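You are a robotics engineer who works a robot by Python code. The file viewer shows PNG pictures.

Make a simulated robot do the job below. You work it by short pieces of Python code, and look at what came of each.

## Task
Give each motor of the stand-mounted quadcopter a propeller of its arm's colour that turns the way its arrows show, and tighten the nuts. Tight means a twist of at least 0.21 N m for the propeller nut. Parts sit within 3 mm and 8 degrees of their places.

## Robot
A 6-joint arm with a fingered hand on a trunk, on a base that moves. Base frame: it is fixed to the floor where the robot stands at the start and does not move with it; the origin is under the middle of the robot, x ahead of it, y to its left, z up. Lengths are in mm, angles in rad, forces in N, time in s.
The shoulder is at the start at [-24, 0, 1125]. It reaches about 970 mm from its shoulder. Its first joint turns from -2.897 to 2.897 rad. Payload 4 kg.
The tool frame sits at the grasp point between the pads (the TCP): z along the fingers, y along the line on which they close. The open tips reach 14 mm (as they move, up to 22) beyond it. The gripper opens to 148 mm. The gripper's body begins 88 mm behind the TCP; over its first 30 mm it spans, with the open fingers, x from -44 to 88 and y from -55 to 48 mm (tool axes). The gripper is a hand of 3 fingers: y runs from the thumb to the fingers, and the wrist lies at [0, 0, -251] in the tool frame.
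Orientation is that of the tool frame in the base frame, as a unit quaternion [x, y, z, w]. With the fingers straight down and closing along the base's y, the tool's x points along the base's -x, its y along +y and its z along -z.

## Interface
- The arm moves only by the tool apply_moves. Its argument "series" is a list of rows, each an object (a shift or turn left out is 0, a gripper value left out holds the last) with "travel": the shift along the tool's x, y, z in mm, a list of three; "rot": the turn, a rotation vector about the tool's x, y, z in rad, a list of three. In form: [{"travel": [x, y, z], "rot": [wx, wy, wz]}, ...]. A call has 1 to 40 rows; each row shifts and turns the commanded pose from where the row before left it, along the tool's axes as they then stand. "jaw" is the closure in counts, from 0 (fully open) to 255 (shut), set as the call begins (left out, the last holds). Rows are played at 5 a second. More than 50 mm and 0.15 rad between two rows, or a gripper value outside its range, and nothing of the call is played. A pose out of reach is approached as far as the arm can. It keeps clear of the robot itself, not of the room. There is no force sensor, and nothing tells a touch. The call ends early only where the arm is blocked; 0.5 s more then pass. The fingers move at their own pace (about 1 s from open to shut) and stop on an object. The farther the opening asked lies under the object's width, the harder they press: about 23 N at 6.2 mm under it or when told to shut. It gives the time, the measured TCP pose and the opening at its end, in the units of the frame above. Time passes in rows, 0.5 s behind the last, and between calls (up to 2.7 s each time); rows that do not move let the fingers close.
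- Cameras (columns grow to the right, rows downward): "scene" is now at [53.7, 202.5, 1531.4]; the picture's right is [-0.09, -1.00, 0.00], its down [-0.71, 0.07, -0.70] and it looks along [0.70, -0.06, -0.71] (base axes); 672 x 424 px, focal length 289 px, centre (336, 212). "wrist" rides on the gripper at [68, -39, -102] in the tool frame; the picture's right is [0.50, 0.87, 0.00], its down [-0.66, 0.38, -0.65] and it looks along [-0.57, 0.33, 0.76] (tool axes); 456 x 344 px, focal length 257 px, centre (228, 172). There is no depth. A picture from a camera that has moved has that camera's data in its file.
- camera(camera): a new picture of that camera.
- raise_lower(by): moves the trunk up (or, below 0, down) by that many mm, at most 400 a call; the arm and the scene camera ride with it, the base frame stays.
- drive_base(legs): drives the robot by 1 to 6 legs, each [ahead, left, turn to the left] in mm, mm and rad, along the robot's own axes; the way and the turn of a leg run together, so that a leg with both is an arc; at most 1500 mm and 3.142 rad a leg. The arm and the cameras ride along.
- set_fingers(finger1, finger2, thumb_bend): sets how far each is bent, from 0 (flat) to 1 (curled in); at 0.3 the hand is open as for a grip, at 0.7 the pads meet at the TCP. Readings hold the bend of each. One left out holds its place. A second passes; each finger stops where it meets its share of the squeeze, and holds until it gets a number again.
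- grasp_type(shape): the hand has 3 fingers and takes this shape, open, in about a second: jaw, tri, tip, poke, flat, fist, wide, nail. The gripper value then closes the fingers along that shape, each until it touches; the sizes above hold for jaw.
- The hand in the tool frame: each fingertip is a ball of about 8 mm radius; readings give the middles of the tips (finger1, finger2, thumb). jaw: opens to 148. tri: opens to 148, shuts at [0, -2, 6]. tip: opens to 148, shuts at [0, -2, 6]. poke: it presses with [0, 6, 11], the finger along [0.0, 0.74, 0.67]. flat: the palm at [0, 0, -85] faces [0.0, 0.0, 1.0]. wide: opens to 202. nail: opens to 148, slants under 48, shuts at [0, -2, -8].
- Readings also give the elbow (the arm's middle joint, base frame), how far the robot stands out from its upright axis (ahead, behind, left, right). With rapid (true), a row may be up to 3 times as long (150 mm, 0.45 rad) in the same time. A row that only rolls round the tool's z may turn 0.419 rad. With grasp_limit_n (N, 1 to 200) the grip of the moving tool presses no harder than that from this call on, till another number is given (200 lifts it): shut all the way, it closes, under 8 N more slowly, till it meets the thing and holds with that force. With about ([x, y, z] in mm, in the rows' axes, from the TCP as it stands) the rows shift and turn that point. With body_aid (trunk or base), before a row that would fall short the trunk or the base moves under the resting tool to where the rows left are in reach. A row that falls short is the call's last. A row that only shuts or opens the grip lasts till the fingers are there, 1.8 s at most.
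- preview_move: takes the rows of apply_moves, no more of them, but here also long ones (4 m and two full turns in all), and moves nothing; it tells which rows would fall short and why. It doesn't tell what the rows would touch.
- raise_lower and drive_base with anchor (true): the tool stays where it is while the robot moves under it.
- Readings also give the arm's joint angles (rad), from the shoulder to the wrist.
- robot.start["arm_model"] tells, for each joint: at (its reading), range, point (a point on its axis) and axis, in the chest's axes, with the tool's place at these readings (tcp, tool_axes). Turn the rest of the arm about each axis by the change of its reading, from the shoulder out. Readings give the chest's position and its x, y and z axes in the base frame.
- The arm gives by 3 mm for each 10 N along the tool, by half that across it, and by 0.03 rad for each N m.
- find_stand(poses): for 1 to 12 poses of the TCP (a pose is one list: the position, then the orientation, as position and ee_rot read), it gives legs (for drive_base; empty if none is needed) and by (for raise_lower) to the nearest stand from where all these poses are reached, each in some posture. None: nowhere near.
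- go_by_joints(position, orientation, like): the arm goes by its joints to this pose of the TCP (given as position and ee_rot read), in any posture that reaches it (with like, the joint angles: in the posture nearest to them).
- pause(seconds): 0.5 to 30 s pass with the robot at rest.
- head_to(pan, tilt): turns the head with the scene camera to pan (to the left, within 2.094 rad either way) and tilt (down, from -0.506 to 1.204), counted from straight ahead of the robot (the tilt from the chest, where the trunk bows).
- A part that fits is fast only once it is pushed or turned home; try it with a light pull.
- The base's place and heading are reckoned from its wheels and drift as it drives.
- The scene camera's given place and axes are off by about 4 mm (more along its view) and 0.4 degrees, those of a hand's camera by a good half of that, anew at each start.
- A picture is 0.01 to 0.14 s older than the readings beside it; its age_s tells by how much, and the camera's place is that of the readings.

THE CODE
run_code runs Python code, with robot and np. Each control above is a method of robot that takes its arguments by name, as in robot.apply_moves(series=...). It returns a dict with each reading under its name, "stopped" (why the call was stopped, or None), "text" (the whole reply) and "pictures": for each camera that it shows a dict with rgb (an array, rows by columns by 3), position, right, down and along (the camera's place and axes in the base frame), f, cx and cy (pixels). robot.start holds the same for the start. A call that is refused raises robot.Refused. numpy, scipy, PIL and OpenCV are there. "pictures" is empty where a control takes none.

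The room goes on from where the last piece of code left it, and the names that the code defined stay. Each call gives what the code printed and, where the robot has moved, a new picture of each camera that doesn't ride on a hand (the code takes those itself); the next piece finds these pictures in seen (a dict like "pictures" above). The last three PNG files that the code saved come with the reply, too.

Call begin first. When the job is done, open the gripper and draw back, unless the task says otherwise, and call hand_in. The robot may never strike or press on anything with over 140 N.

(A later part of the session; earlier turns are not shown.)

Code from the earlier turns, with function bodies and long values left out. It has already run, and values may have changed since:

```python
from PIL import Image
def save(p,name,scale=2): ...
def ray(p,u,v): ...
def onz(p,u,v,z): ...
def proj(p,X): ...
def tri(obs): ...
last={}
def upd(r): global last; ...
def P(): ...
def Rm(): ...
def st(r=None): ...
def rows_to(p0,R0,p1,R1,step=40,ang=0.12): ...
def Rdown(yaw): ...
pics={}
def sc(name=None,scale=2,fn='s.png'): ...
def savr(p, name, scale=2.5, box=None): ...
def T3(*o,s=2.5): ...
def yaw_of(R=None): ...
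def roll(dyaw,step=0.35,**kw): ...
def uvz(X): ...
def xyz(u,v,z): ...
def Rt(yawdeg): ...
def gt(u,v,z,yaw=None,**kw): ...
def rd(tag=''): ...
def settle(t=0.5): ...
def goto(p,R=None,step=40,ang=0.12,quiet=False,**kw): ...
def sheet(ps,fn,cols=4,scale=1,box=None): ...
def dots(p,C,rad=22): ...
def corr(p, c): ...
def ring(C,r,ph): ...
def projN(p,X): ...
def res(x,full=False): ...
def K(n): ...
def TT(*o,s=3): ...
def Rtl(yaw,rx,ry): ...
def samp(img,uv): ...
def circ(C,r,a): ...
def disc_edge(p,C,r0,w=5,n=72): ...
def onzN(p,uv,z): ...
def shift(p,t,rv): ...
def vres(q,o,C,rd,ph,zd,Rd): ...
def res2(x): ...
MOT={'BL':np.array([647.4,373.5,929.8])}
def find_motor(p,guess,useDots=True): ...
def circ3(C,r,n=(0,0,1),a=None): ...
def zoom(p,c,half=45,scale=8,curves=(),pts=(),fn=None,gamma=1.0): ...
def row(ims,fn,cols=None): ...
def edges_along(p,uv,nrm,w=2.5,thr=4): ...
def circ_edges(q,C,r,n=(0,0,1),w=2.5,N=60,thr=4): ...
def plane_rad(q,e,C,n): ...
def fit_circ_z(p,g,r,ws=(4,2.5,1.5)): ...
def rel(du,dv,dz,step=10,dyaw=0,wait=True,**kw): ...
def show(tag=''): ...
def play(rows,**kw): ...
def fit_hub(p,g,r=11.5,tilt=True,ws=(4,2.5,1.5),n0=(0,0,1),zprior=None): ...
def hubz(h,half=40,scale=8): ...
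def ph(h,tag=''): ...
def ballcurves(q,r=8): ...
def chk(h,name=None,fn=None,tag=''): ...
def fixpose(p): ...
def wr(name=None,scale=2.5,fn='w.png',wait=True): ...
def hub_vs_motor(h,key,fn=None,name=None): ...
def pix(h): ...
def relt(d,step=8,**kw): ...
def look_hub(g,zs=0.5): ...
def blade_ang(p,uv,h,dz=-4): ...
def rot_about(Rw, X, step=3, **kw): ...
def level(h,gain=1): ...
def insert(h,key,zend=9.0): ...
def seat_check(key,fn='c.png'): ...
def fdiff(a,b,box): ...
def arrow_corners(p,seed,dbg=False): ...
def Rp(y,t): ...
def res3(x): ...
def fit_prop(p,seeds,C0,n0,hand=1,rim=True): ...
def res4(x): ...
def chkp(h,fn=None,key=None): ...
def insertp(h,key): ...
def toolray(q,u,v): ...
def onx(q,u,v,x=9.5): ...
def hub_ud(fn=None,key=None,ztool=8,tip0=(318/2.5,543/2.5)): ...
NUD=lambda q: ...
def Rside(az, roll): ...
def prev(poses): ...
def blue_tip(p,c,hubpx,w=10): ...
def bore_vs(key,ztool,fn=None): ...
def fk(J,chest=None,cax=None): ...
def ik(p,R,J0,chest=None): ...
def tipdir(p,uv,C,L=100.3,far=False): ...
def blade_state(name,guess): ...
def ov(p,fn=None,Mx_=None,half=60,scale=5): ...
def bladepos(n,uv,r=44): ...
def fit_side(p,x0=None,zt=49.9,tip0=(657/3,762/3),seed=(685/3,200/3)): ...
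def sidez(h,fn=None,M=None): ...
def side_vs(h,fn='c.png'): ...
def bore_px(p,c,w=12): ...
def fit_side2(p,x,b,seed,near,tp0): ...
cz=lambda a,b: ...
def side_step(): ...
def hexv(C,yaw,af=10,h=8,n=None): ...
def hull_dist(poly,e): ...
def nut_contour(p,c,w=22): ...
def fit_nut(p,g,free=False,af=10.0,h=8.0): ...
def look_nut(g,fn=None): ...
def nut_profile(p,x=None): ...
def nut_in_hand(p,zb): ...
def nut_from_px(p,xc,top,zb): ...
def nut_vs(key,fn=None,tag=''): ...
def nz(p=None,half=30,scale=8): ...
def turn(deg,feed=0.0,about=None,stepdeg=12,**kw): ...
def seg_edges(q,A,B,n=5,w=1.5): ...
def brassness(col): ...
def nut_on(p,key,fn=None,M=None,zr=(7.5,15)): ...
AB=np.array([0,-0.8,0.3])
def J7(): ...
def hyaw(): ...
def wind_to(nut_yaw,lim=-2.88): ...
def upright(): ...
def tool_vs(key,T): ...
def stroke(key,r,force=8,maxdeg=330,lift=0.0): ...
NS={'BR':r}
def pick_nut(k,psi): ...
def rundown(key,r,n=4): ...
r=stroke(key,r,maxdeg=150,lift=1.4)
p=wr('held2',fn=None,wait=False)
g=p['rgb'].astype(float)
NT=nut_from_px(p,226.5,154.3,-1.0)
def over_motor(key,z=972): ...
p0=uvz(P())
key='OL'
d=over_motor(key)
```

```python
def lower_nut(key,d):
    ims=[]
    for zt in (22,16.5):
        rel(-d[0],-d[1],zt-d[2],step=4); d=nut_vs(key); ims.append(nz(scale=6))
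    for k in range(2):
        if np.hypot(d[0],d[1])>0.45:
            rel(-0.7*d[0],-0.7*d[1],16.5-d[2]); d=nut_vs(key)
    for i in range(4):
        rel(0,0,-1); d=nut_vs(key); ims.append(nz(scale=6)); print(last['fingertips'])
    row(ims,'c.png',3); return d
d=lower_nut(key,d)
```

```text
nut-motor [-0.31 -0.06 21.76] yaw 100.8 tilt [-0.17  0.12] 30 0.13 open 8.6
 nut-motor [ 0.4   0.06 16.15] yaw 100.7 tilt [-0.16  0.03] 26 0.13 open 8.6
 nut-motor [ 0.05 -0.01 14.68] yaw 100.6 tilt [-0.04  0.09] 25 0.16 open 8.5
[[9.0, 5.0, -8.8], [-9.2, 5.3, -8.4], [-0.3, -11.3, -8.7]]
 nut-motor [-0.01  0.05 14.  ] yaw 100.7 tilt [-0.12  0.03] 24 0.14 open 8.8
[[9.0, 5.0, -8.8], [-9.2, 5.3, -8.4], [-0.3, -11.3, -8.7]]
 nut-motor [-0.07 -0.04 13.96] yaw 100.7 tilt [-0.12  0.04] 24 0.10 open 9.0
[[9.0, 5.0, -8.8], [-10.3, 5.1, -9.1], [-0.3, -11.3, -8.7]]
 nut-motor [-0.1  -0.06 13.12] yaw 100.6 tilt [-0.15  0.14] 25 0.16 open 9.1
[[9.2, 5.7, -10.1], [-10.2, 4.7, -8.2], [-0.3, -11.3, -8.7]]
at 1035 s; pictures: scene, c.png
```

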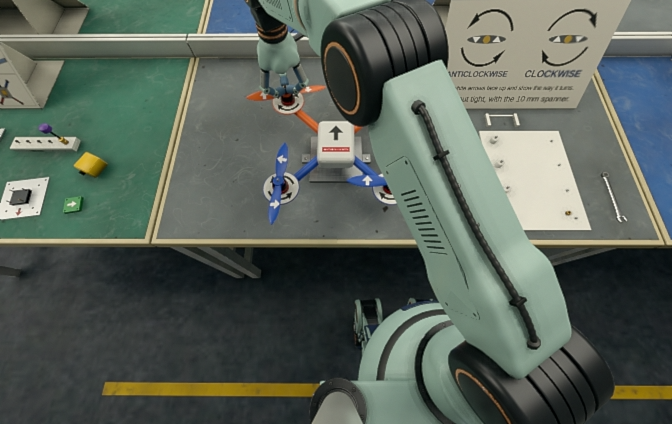

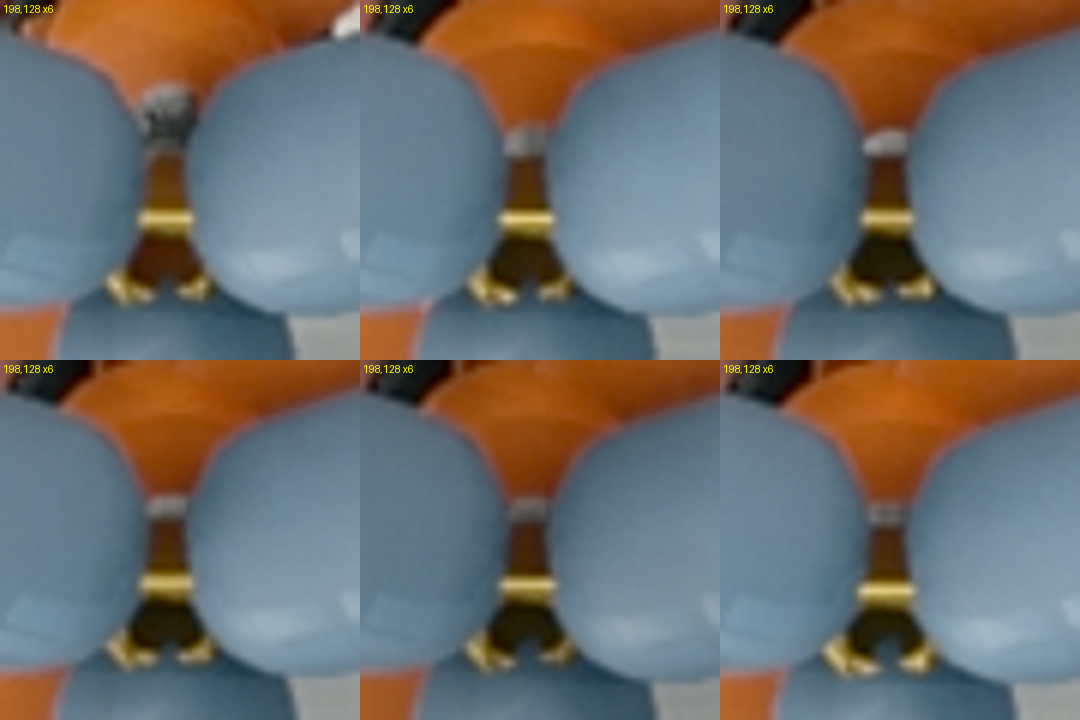

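```python
def start_nut(key):
    ims=[]
    for i in range(2):
        turn(160,0.45,AB); d=nut_vs(key); ims.append(nz(scale=6))
    for i in range(2):
        rel(0,0,1.2); d=nut_vs(key); ims.append(nz(scale=6)); print(last['fingertips'])
    row(ims,'c.png',4); print(J7())
start_nut(key)
```

```text
nut-motor [ 0.19  0.13 12.79] yaw -59.3 tilt [0.06 0.12] 25 0.13 open 9.1
 nut-motor [ 0.11  0.15 13.15] yaw 140.8 tilt [-0.19  0.14] 30 0.11 open 8.4
 nut-motor [-0.11  0.28 12.87] yaw 140.8 tilt [-0.08  0.22] 31 0.31 open 8.0
[[9.5, 4.7, -9.0], [-9.8, 6.1, -9.3], [-0.3, -11.3, -8.7]]
 nut-motor [ 0.08  0.04 14.16] yaw 140.8 tilt [-0.09  0.2 ] 30 0.05 open 8.0
[[9.5, 4.7, -9.0], [-9.8, 6.1, -9.3], [-0.3, -11.3, -8.7]]
2.789
at 1044 s; pictures: scene, c.png
```

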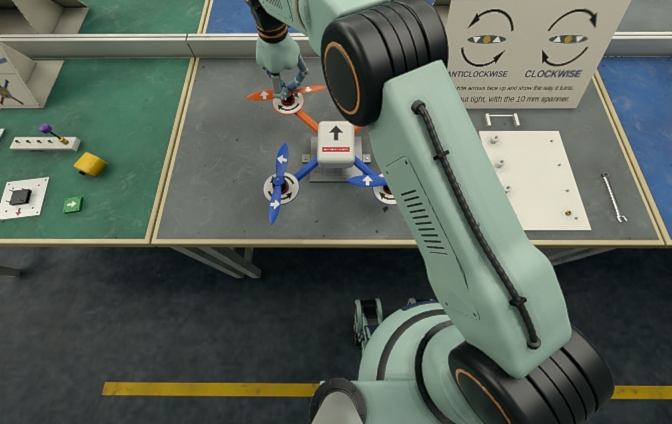

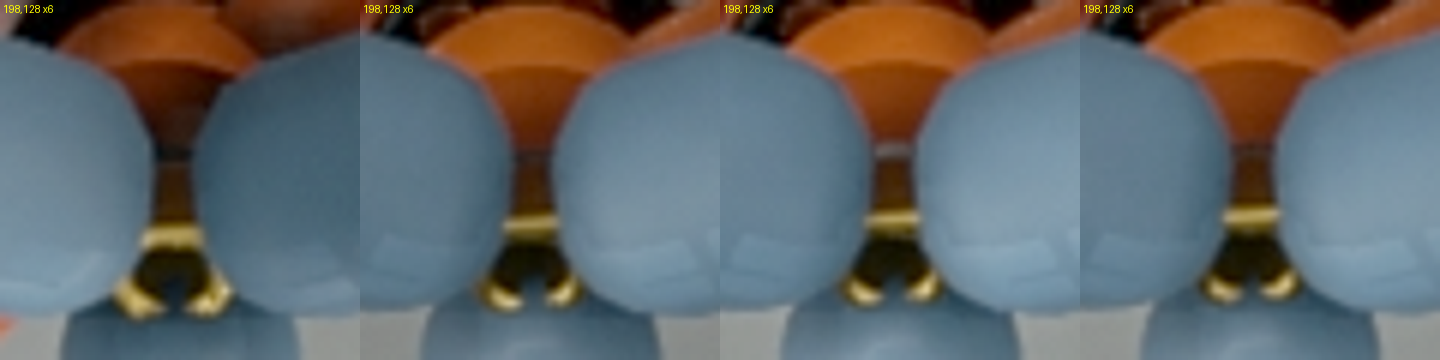

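```python
rel(0,0,-1.2); play([{}]*4,jaw=200); rel(0,0,8)
r=nut_on(wr('t',fn=None,wait=False),key); ims=[]
for i in range(3):
    r=stroke(key,r,lift=max(0,10.0-r['z'])); ims+=r['ims']
row(ims,'c.png',3)
```

```text
nut z 13.8 yaw 57 off [-0. -0.] score 7.9 hand yaw 140.8
nut z 12.1 yaw 49 off [0.05 0.19] score 8.6 hand yaw 136.0
   at [ 0.1   0.95 12.85] open 5.5 turned 311 expected yaw 46
nut z 11.3 yaw 48 off [0.05 0.19] score 9.8 hand yaw 136.3
   at [ 0.06 -0.02 12.06] open 6.1 turned 303 expected yaw 46
nut z 10.6 yaw 47 off [0.05 0.19] score 9.3 hand yaw 135.8
   at [ 0.3   0.02 10.83] open 6.1 turned 302 expected yaw 46
at 1099 s; pictures: scene, c.png
```

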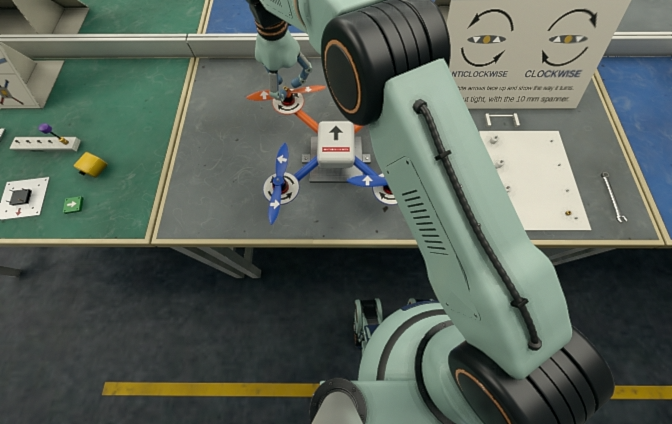

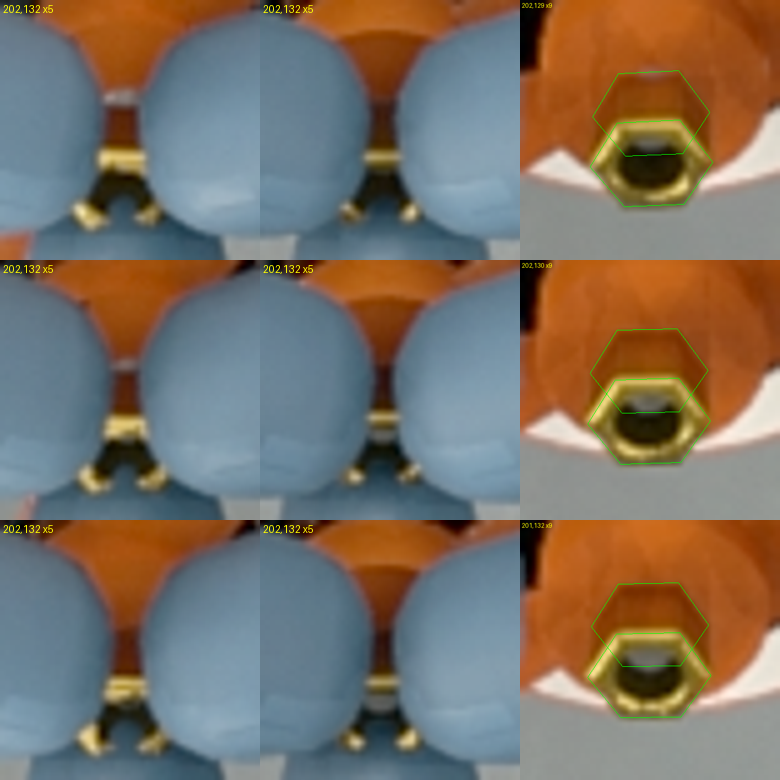

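```python
ims=[]
for i in range(2):
    r=stroke(key,r,lift=max(0,10.2-r['z'])); ims+=r['ims']
r=stroke(key,r,maxdeg=150,lift=max(0,10.2-r['z'])); ims+=r['ims']
row(ims,'c.png',3)
```

```text
nut z 9.8 yaw 48 off [0.07 0.29] score 9.5 hand yaw 136.2
   at [ 0.06 -0.52 10.87] open 7.6 turned 301 expected yaw 46
nut z 9.0 yaw 35 off [0.05 0.19] score 9.4 hand yaw 136.2
   at [ 0.52  0.36 10.77] open 6.3 turned 302 expected yaw 46
nut z 8.8 yaw 37 off [0.25 0.17] score 10.1 hand yaw -85.3
   at [-0.23 -0.42 10.  ] open 7.3 turned 150 expected yaw 5
at 1148 s; pictures: scene, c.png
```

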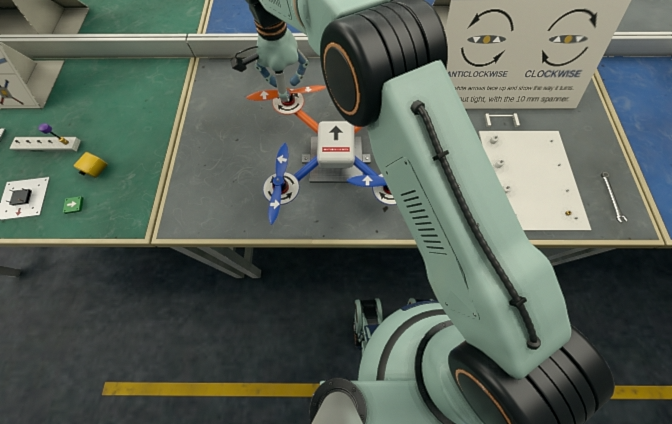

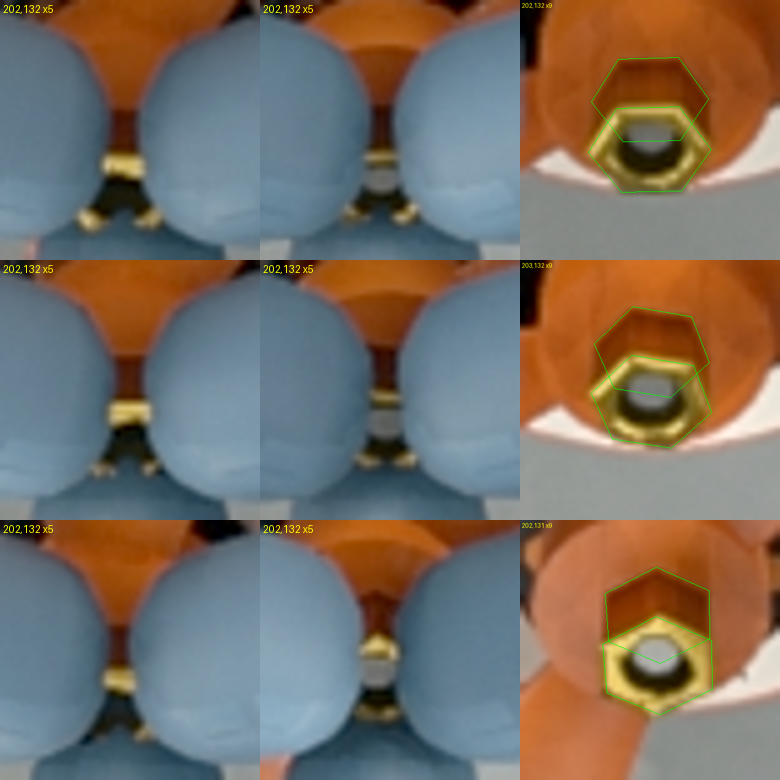

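```python
NS['OL']={k:r[k] for k in ('z','yaw','M')}
rel(0,0,60,step=15); p0=uvz(P()); rel(720-p0[0],20-p0[1],0,step=35,dyaw=0); 
gt(615,-300,960,-91,quiet=True); show(); print(J7())
pick_nut('n1',-91)
rel(0,0,24,step=8); p=wr('held2',fn=None,wait=False); g=p['rgb'].astype(float); print(np.round(g[148:160,225:229].mean(1))[:,2])
zoom(p,(228,165),30,12,gamma=0.7,fn='d.png')
```

```text
TCP [ 613.04 -299.78  957.8 ] yaw -90.7 tilt uv [0.34 0.12] open 28.5 tips [[19.9, 12.1, -8.3], [-18.6, 11.0, -7.9], [0.2, -23.5, -8.6]] t 1156.2
-0.96
nut [ 612.58 -324.27  825.8 ] tool [-0.5  -0.44 54.43] yaw rel -1.1 rms 0.47
nut [ 612.4  -326.44  825.8 ] tool [-0.41 -1.15 16.62] yaw rel -1.3 rms 0.51
nut [ 611.59 -325.68  825.8 ] tool [ 0.46 -0.72  5.84] yaw rel 1.1 rms 0.29
   down [229.04 161.56] [-0.07  1.28] 0 827.5
   down [229.06 161.93] [0.02 0.36] 0 827.1
   down [228.19 162.2 ] [-0.88  0.27] 1 824.3
 TCP [ 613.94 -325.16  825.5 ] yaw -91.2 tilt uv [-0.37  0.3 ] open 8.2 tips [[9.7, 4.8, -8.6], [-9.4, 5.0, -8.7], [-0.4, -11.4, -9.0]] t 1168.0
 TCP [ 612.96 -324.59  832.3 ] yaw -91.2 tilt uv [-0.37  0.3 ] open 8.1 tips [[8.8, 4.9, -10.1], [-9.1, 4.6, -8.7], [-0.4, -11.4, -9.0]] t 1173.4
edge [np.float64(153.61), np.float64(153.02), np.float64(152.55), np.float64(152.53)]
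[187. 188. 190. 194. 188.  82.  15.  14.  12.  12.  12.  13.]
at 1175 s; pictures: scene, c.png, d.png
```

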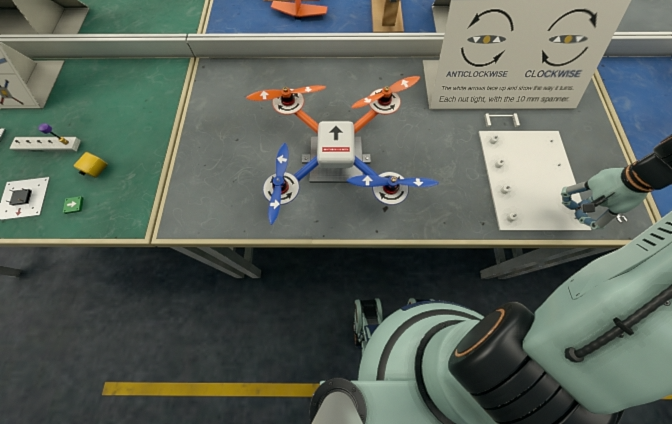

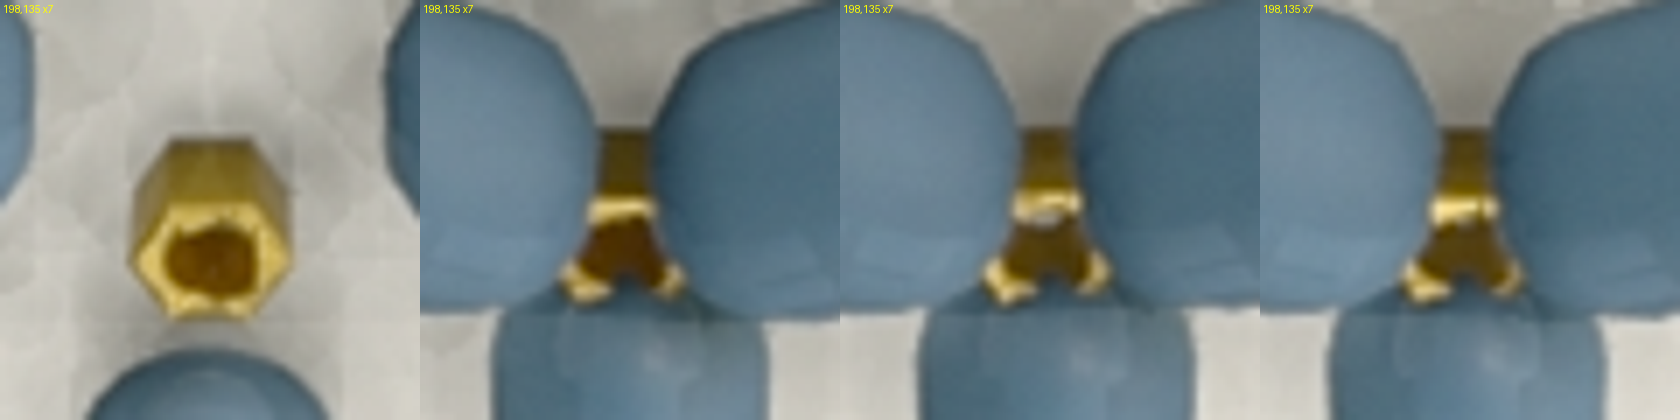

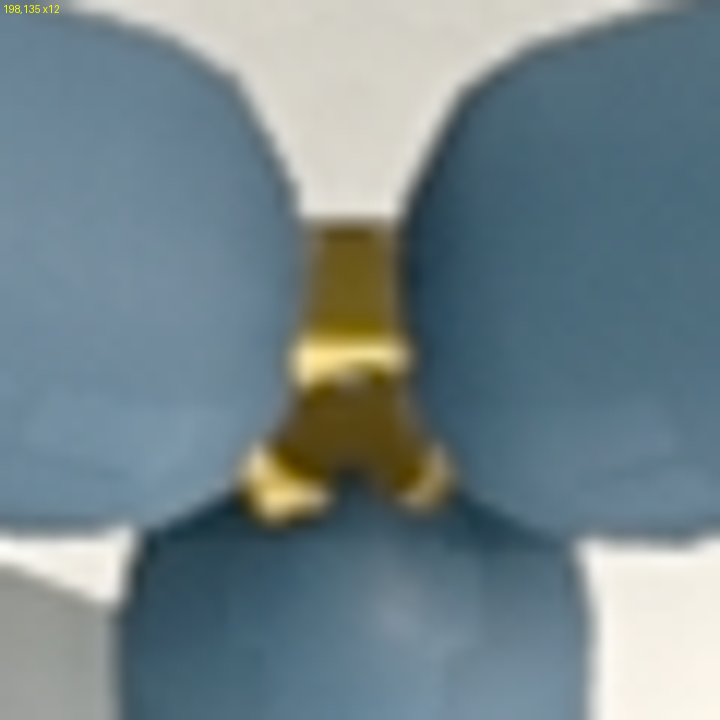

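```python
NT=nut_from_px(p,227.3,153.3,-0.6); print(NT)
rel(0,0,150,step=15); p0=uvz(P()); rel(680-p0[0],100-p0[1],0,step=20,dyaw=90); print(J7())
key='BL'; d=over_motor(key)
```

```text
[ 0.14 -1.53 -0.6 ]
-1.332
-0.677
 TCP [ 655.95  370.32 1003.3 ] yaw 120.2 tilt uv [-0.16 -0.02] open 7.9 tips [[9.4, 4.6, -8.6], [-9.1, 5.7, -8.5], [-0.4, -11.4, -9.0]] t 1190.7
-2.798
 nut-motor [ 0.1  -0.21 43.18] yaw 120.1 tilt [-0.03  0.03] 44 0.20 open 7.9
at 1192 s; pictures: scene, w.png
```

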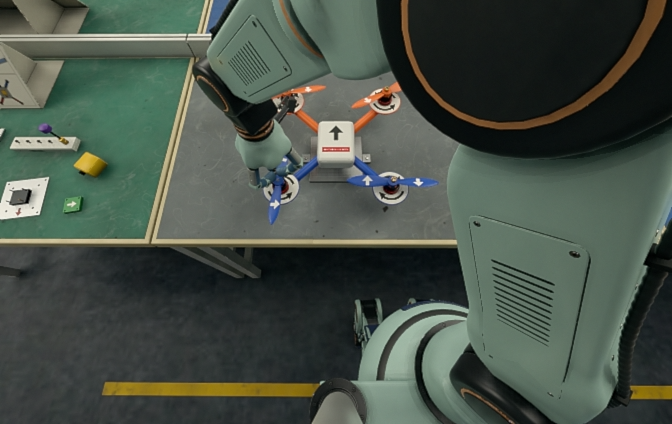

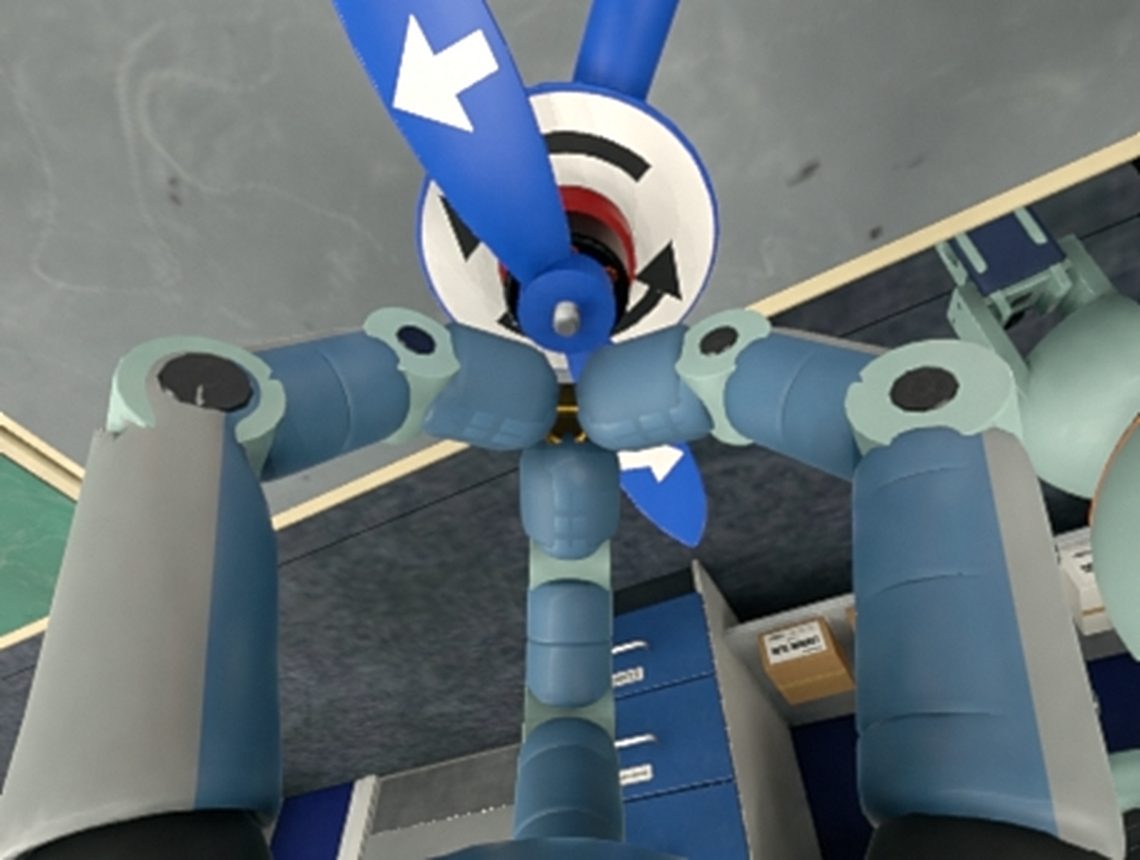

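```python
d=lower_nut(key,d)
```

```text
nut-motor [-0.1  -0.16 21.74] yaw 120.1 tilt [0.01 0.08] 30 0.09 open 7.9
 nut-motor [-0.19 -0.06 16.26] yaw 120.0 tilt [-0.01 -0.03] 27 0.15 open 7.9
 nut-motor [ 0.39 -0.18 14.87] yaw 120.0 tilt [-0.03  0.06] 26 0.09 open 8.3
[[8.6, 5.8, -8.7], [-8.6, 4.7, -8.7], [0.0, -11.6, -9.5]]
 nut-motor [ 0.26 -0.18 14.75] yaw 120.0 tilt [-0.03  0.08] 26 0.10 open 8.3
[[9.5, 5.2, -9.4], [-8.6, 4.7, -8.7], [0.0, -11.6, -9.5]]
 nut-motor [ 0.11 -0.14 13.85] yaw 120.1 tilt [-0.04  0.01] 26 0.07 open 8.2
[[9.9, 5.1, -9.1], [-8.6, 4.7, -8.7], [0.0, -11.6, -9.5]]
 nut-motor [ 0.16 -0.16 13.61] yaw 120.1 tilt [-0.03  0.01] 26 0.08 open 8.2
[[9.3, 5.2, -9.3], [-8.6, 4.7, -8.7], [0.0, -11.6, -9.5]]
at 1200 s; pictures: scene, c.png
```

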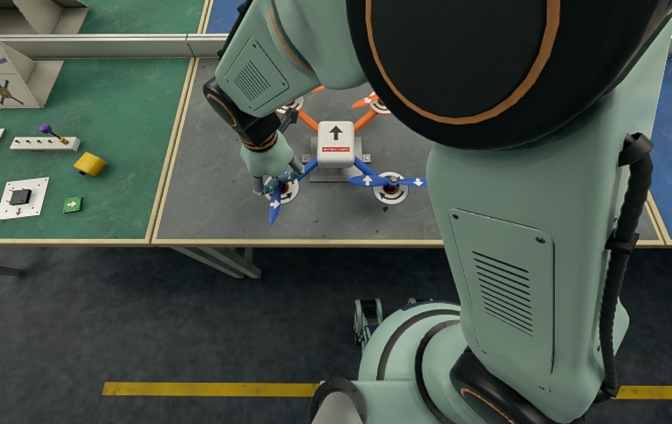

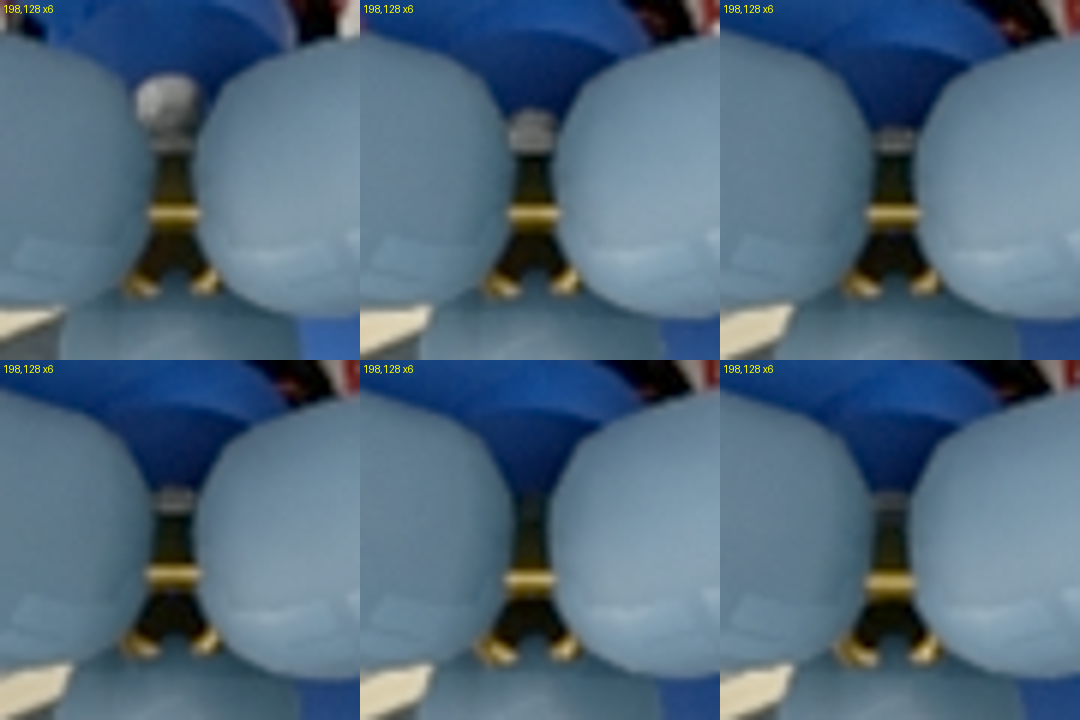

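```python
start_nut(key)
```

```text
nut-motor [ 0.24  0.17 12.8 ] yaw -40.1 tilt [0.13 0.29] 27 0.15 open 7.3
 nut-motor [ 0.4  -0.07 12.96] yaw 160.4 tilt [-0.08  0.24] 28 0.07 open 7.1
 nut-motor [ 0.35 -0.25 12.64] yaw 160.4 tilt [-0.08  0.25] 28 0.11 open 7.8
[[8.8, 5.2, -9.3], [-9.4, 5.2, -9.1], [-0.9, -12.2, -8.6]]
 nut-motor [ 0.47 -0.29 13.31] yaw 160.4 tilt [-0.09  0.24] 28 0.05 open 7.8
[[8.8, 5.2, -9.3], [-8.7, 6.2, -9.4], [-0.9, -12.2, -8.6]]
2.796
at 1209 s; pictures: scene, c.png
```

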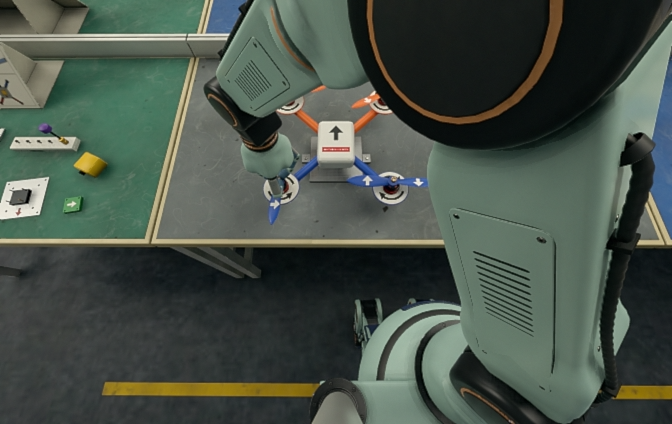

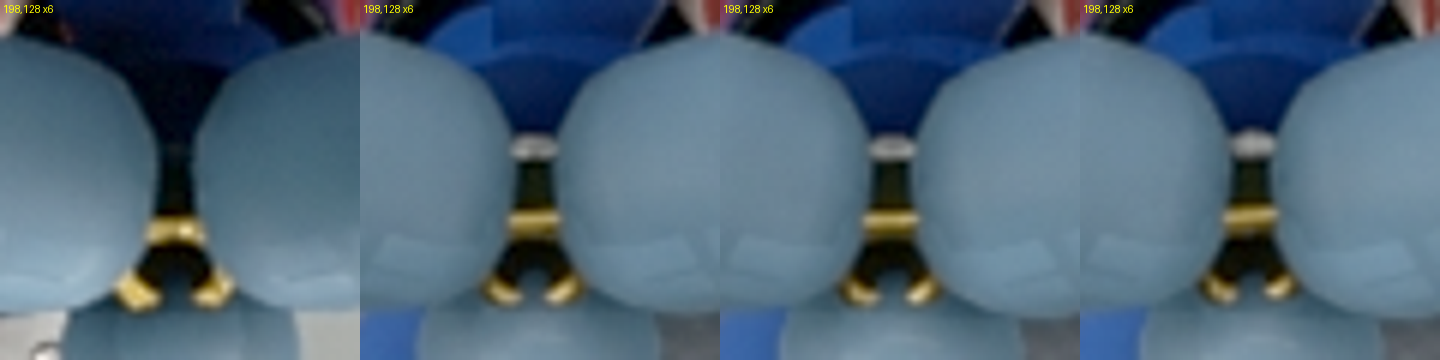

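```python
ims=[nz(scale=6)]
for i in range(2):
    rel(0,0,1.0); d=nut_vs(key); ims.append(nz(scale=6)); print(last['fingertips'])
row(ims,'c.png',3)
```

```text
nut-motor [ 0.39 -0.16 14.22] yaw 160.5 tilt [0.03 0.14] 28 0.06 open 7.7
[[8.8, 5.2, -9.3], [-9.1, 5.6, -8.1], [-0.9, -12.2, -8.6]]
 nut-motor [ 0.15 -0.26 16.39] yaw 160.5 tilt [-0.    0.12] 29 0.12 open 8.3
[[8.8, 5.2, -9.3], [-9.0, 4.5, -9.1], [-0.9, -12.2, -8.6]]
at 1211 s; pictures: scene, c.png
```

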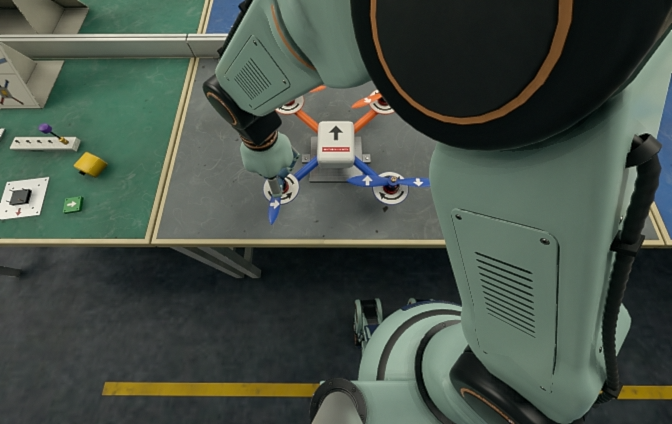

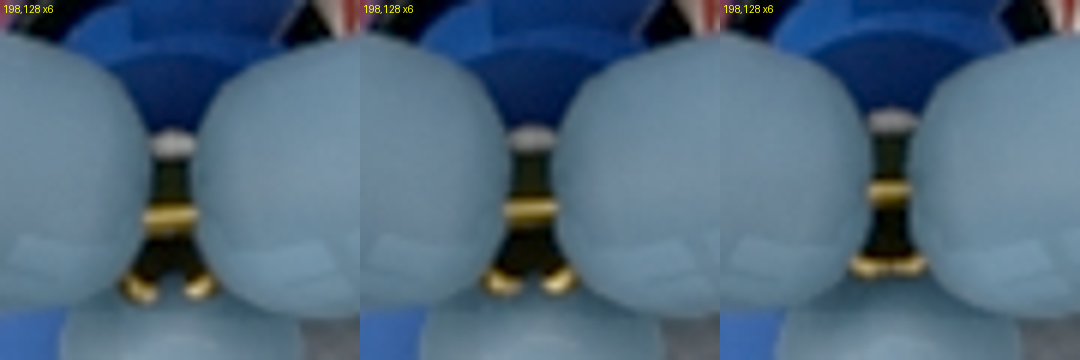

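```python
play([{}]*4,jaw=200); rel(0,0,5)
r=nut_on(wr('t',fn=None,wait=False),key); ims=[]
for i in range(4):
    r=stroke(key,r,lift=max(0,10.0-r['z'])); ims+=r['ims']
row(ims,'c.png',6)
```

```text
nut z 12.6 yaw 14 off [-0.04  0.2 ] score 8.1 hand yaw 160.4
nut z 11.6 yaw 5 off [-0.03  0.3 ] score 8.6 hand yaw 155.8
   at [-0.04 -0.02 13.4 ] open 6.8 turned 308 expected yaw 6
nut z 10.6 yaw 7 off [-0.04  0.4 ] score 8.0 hand yaw 156.1
   at [-0.12 -0.47 11.36] open 7.0 turned 299 expected yaw 6
nut z 9.7 yaw 8 off [-0.03  0.3 ] score 7.9 hand yaw 156.0
   at [-0.37  0.24  9.9 ] open 7.7 turned 301 expected yaw 6
nut z 9.2 yaw 7 off [-0.02  0.2 ] score 8.3 hand yaw 155.4
   at [ 0.21  0.08 10.18] open 6.6 turned 303 expected yaw 5
at 1285 s; pictures: scene, c.png
```

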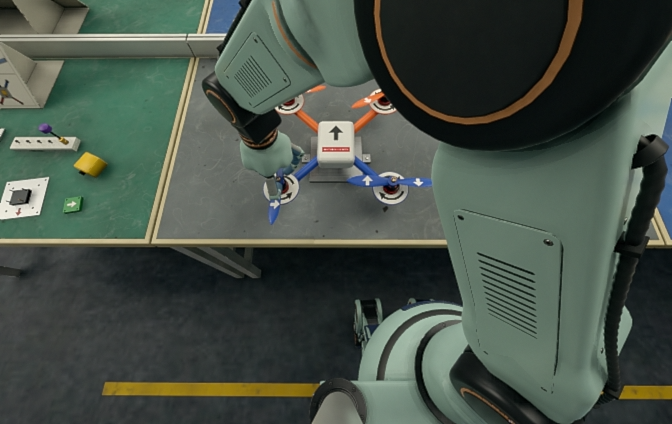

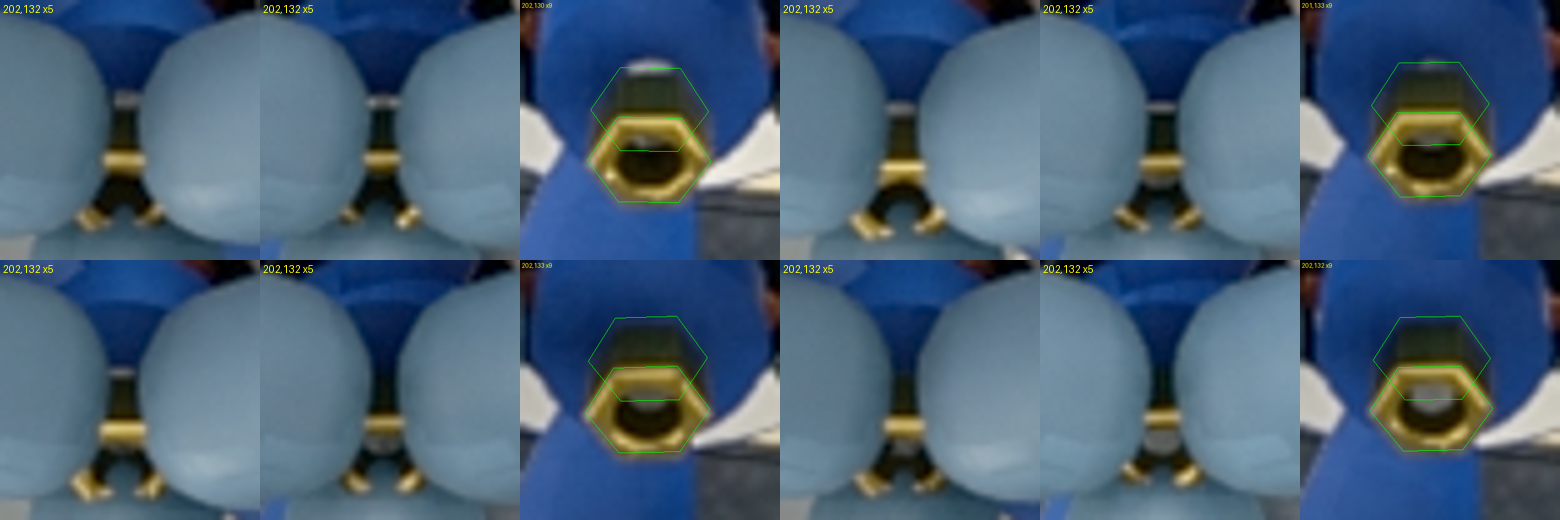

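```python
ims=[]
r=stroke(key,r,lift=max(0,10.2-r['z'])); ims+=r['ims']
r=stroke(key,r,maxdeg=150,lift=max(0,10.2-r['z'])); ims+=r['ims']
row(ims,'c.png',6)
```

```text
nut z 9.6 yaw 57 off [ 0. -0.] score 8.0 hand yaw 155.8
   at [-0.06 -0.07 10.29] open 6.9 turned 301 expected yaw 6
nut z 8.9 yaw 56 off [0.16 0.25] score 10.3 hand yaw -63.0
   at [-0.36 -0.06  9.71] open 7.1 turned 150 expected yaw 27
at 1317 s; pictures: scene, c.png
```

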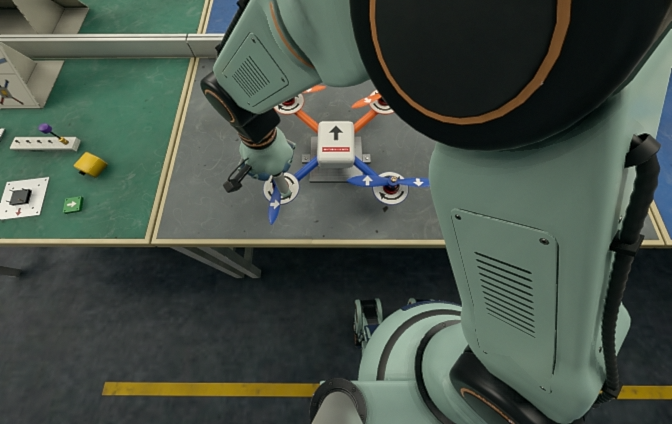

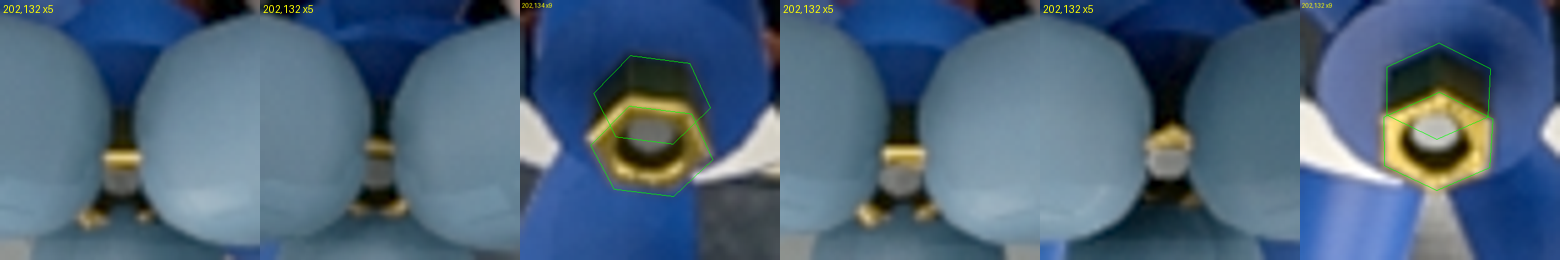

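```python
NS['BL']={k:r[k] for k in ('z','yaw','M')}
rel(0,0,60,step=15); p0=uvz(P()); rel(680-p0[0],20-p0[1],0,step=35,dyaw=0); play([{}],jaw=60)
gt(660,-400,960,-60,quiet=True); gt(660,-455,880,-60); print(J7())
p=wr('sp1')
```

```text
at [ 658.25 -453.05  879.4 ] err [-1.75  1.95 -0.6 ] ang [-0.21  0.09  0.18] t 1327.7
-1.564
at 1328 s; pictures: scene, w.png
```

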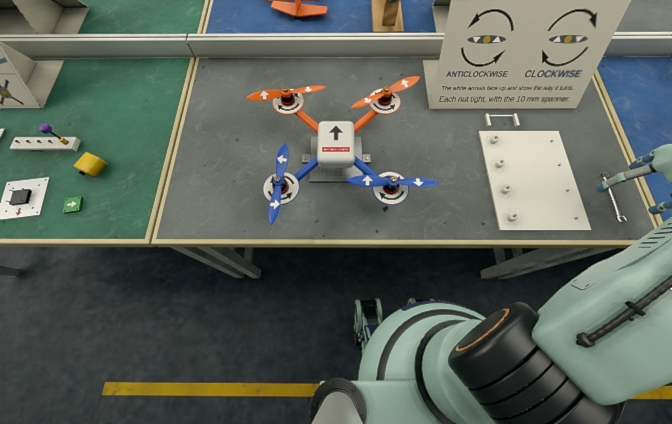

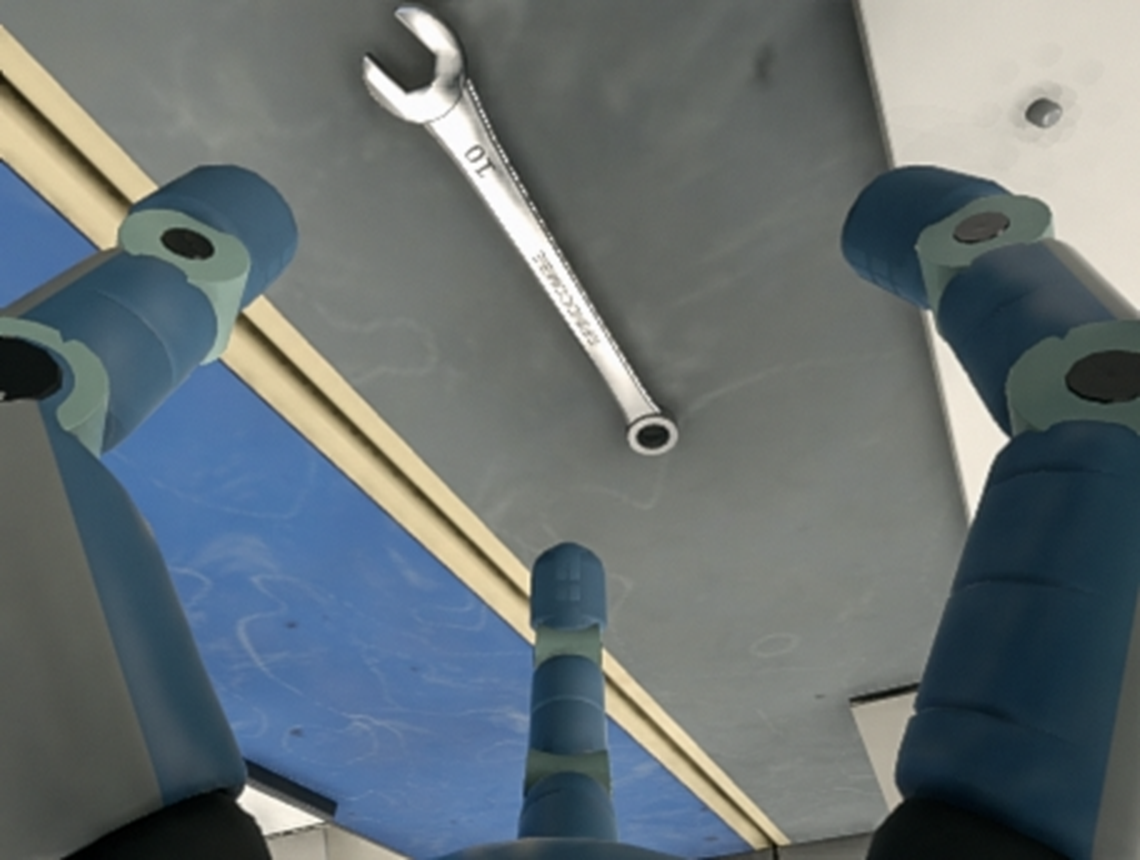

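```python
play([{}],jaw=30)
gt(655,-455,858,-120,quiet=True); wr('sp2',fn=None)
gt(722,-459,858,-120,quiet=True); wr('sp3',fn=None)
gt(600,-450,858,-120,quiet=True); wr('sp4',fn=None)
gt(655,-455,858,-210,quiet=True); wr('sp5',fn=None)
gt(722,-459,858,-210,quiet=True); wr('sp6',fn=None); print(J7())
row([Image.fromarray(pics[n]['rgb']).resize((912,688),Image.BICUBIC) for n in ('sp2','sp3','sp4','sp6')],'c.png',2)
```

```text
1.154
at 1342 s; pictures: scene, c.png
```

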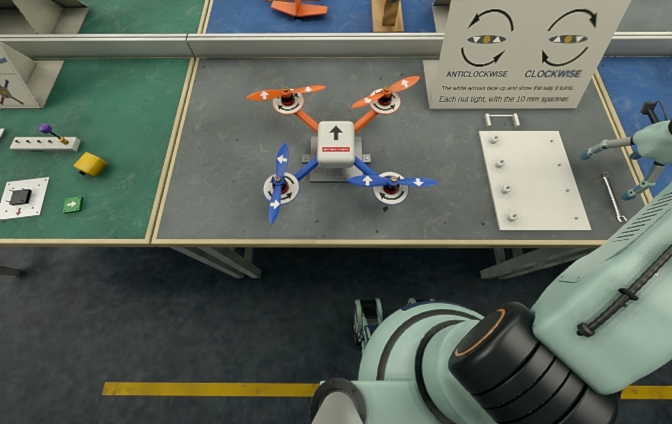

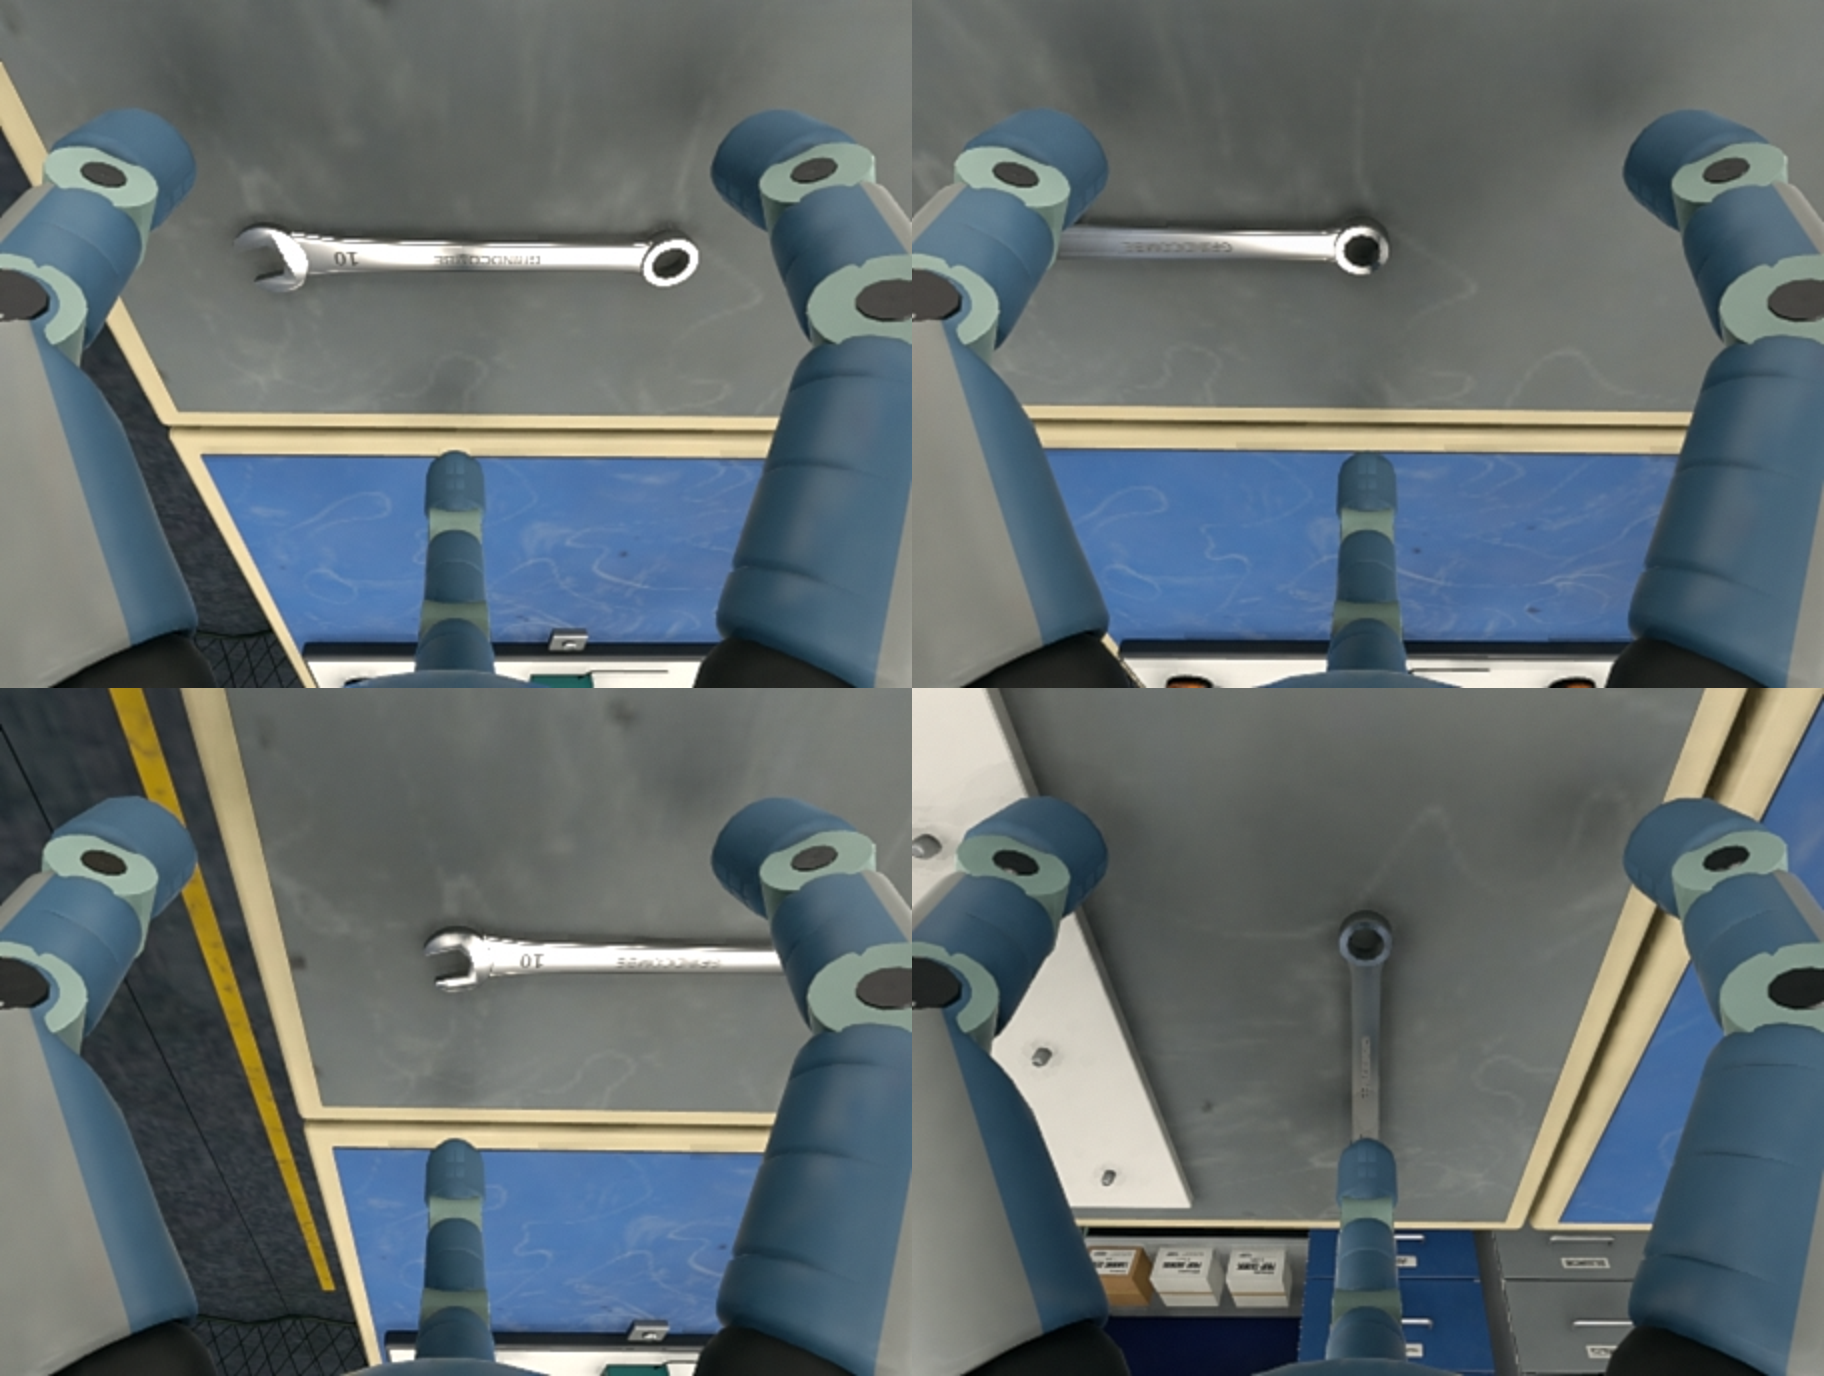

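```python
ims=[zoom(pics['sp2'],(137,130),24,12),zoom(pics['sp4'],(230,135),24,12),zoom(pics['sp1'],(166,28),26,11),
     zoom(pics['sp2'],(333,129),24,12),zoom(pics['sp3'],(223,123),24,12),zoom(pics['sp6'],(227,126),24,12,gamma=0.7)]
row(ims,'c.png',3)
Image.fromarray(pics['sp5']['rgb']).resize((1140,860),Image.BICUBIC).save('d.png')
```

```text
at 1342 s; pictures: c.png, d.png
```

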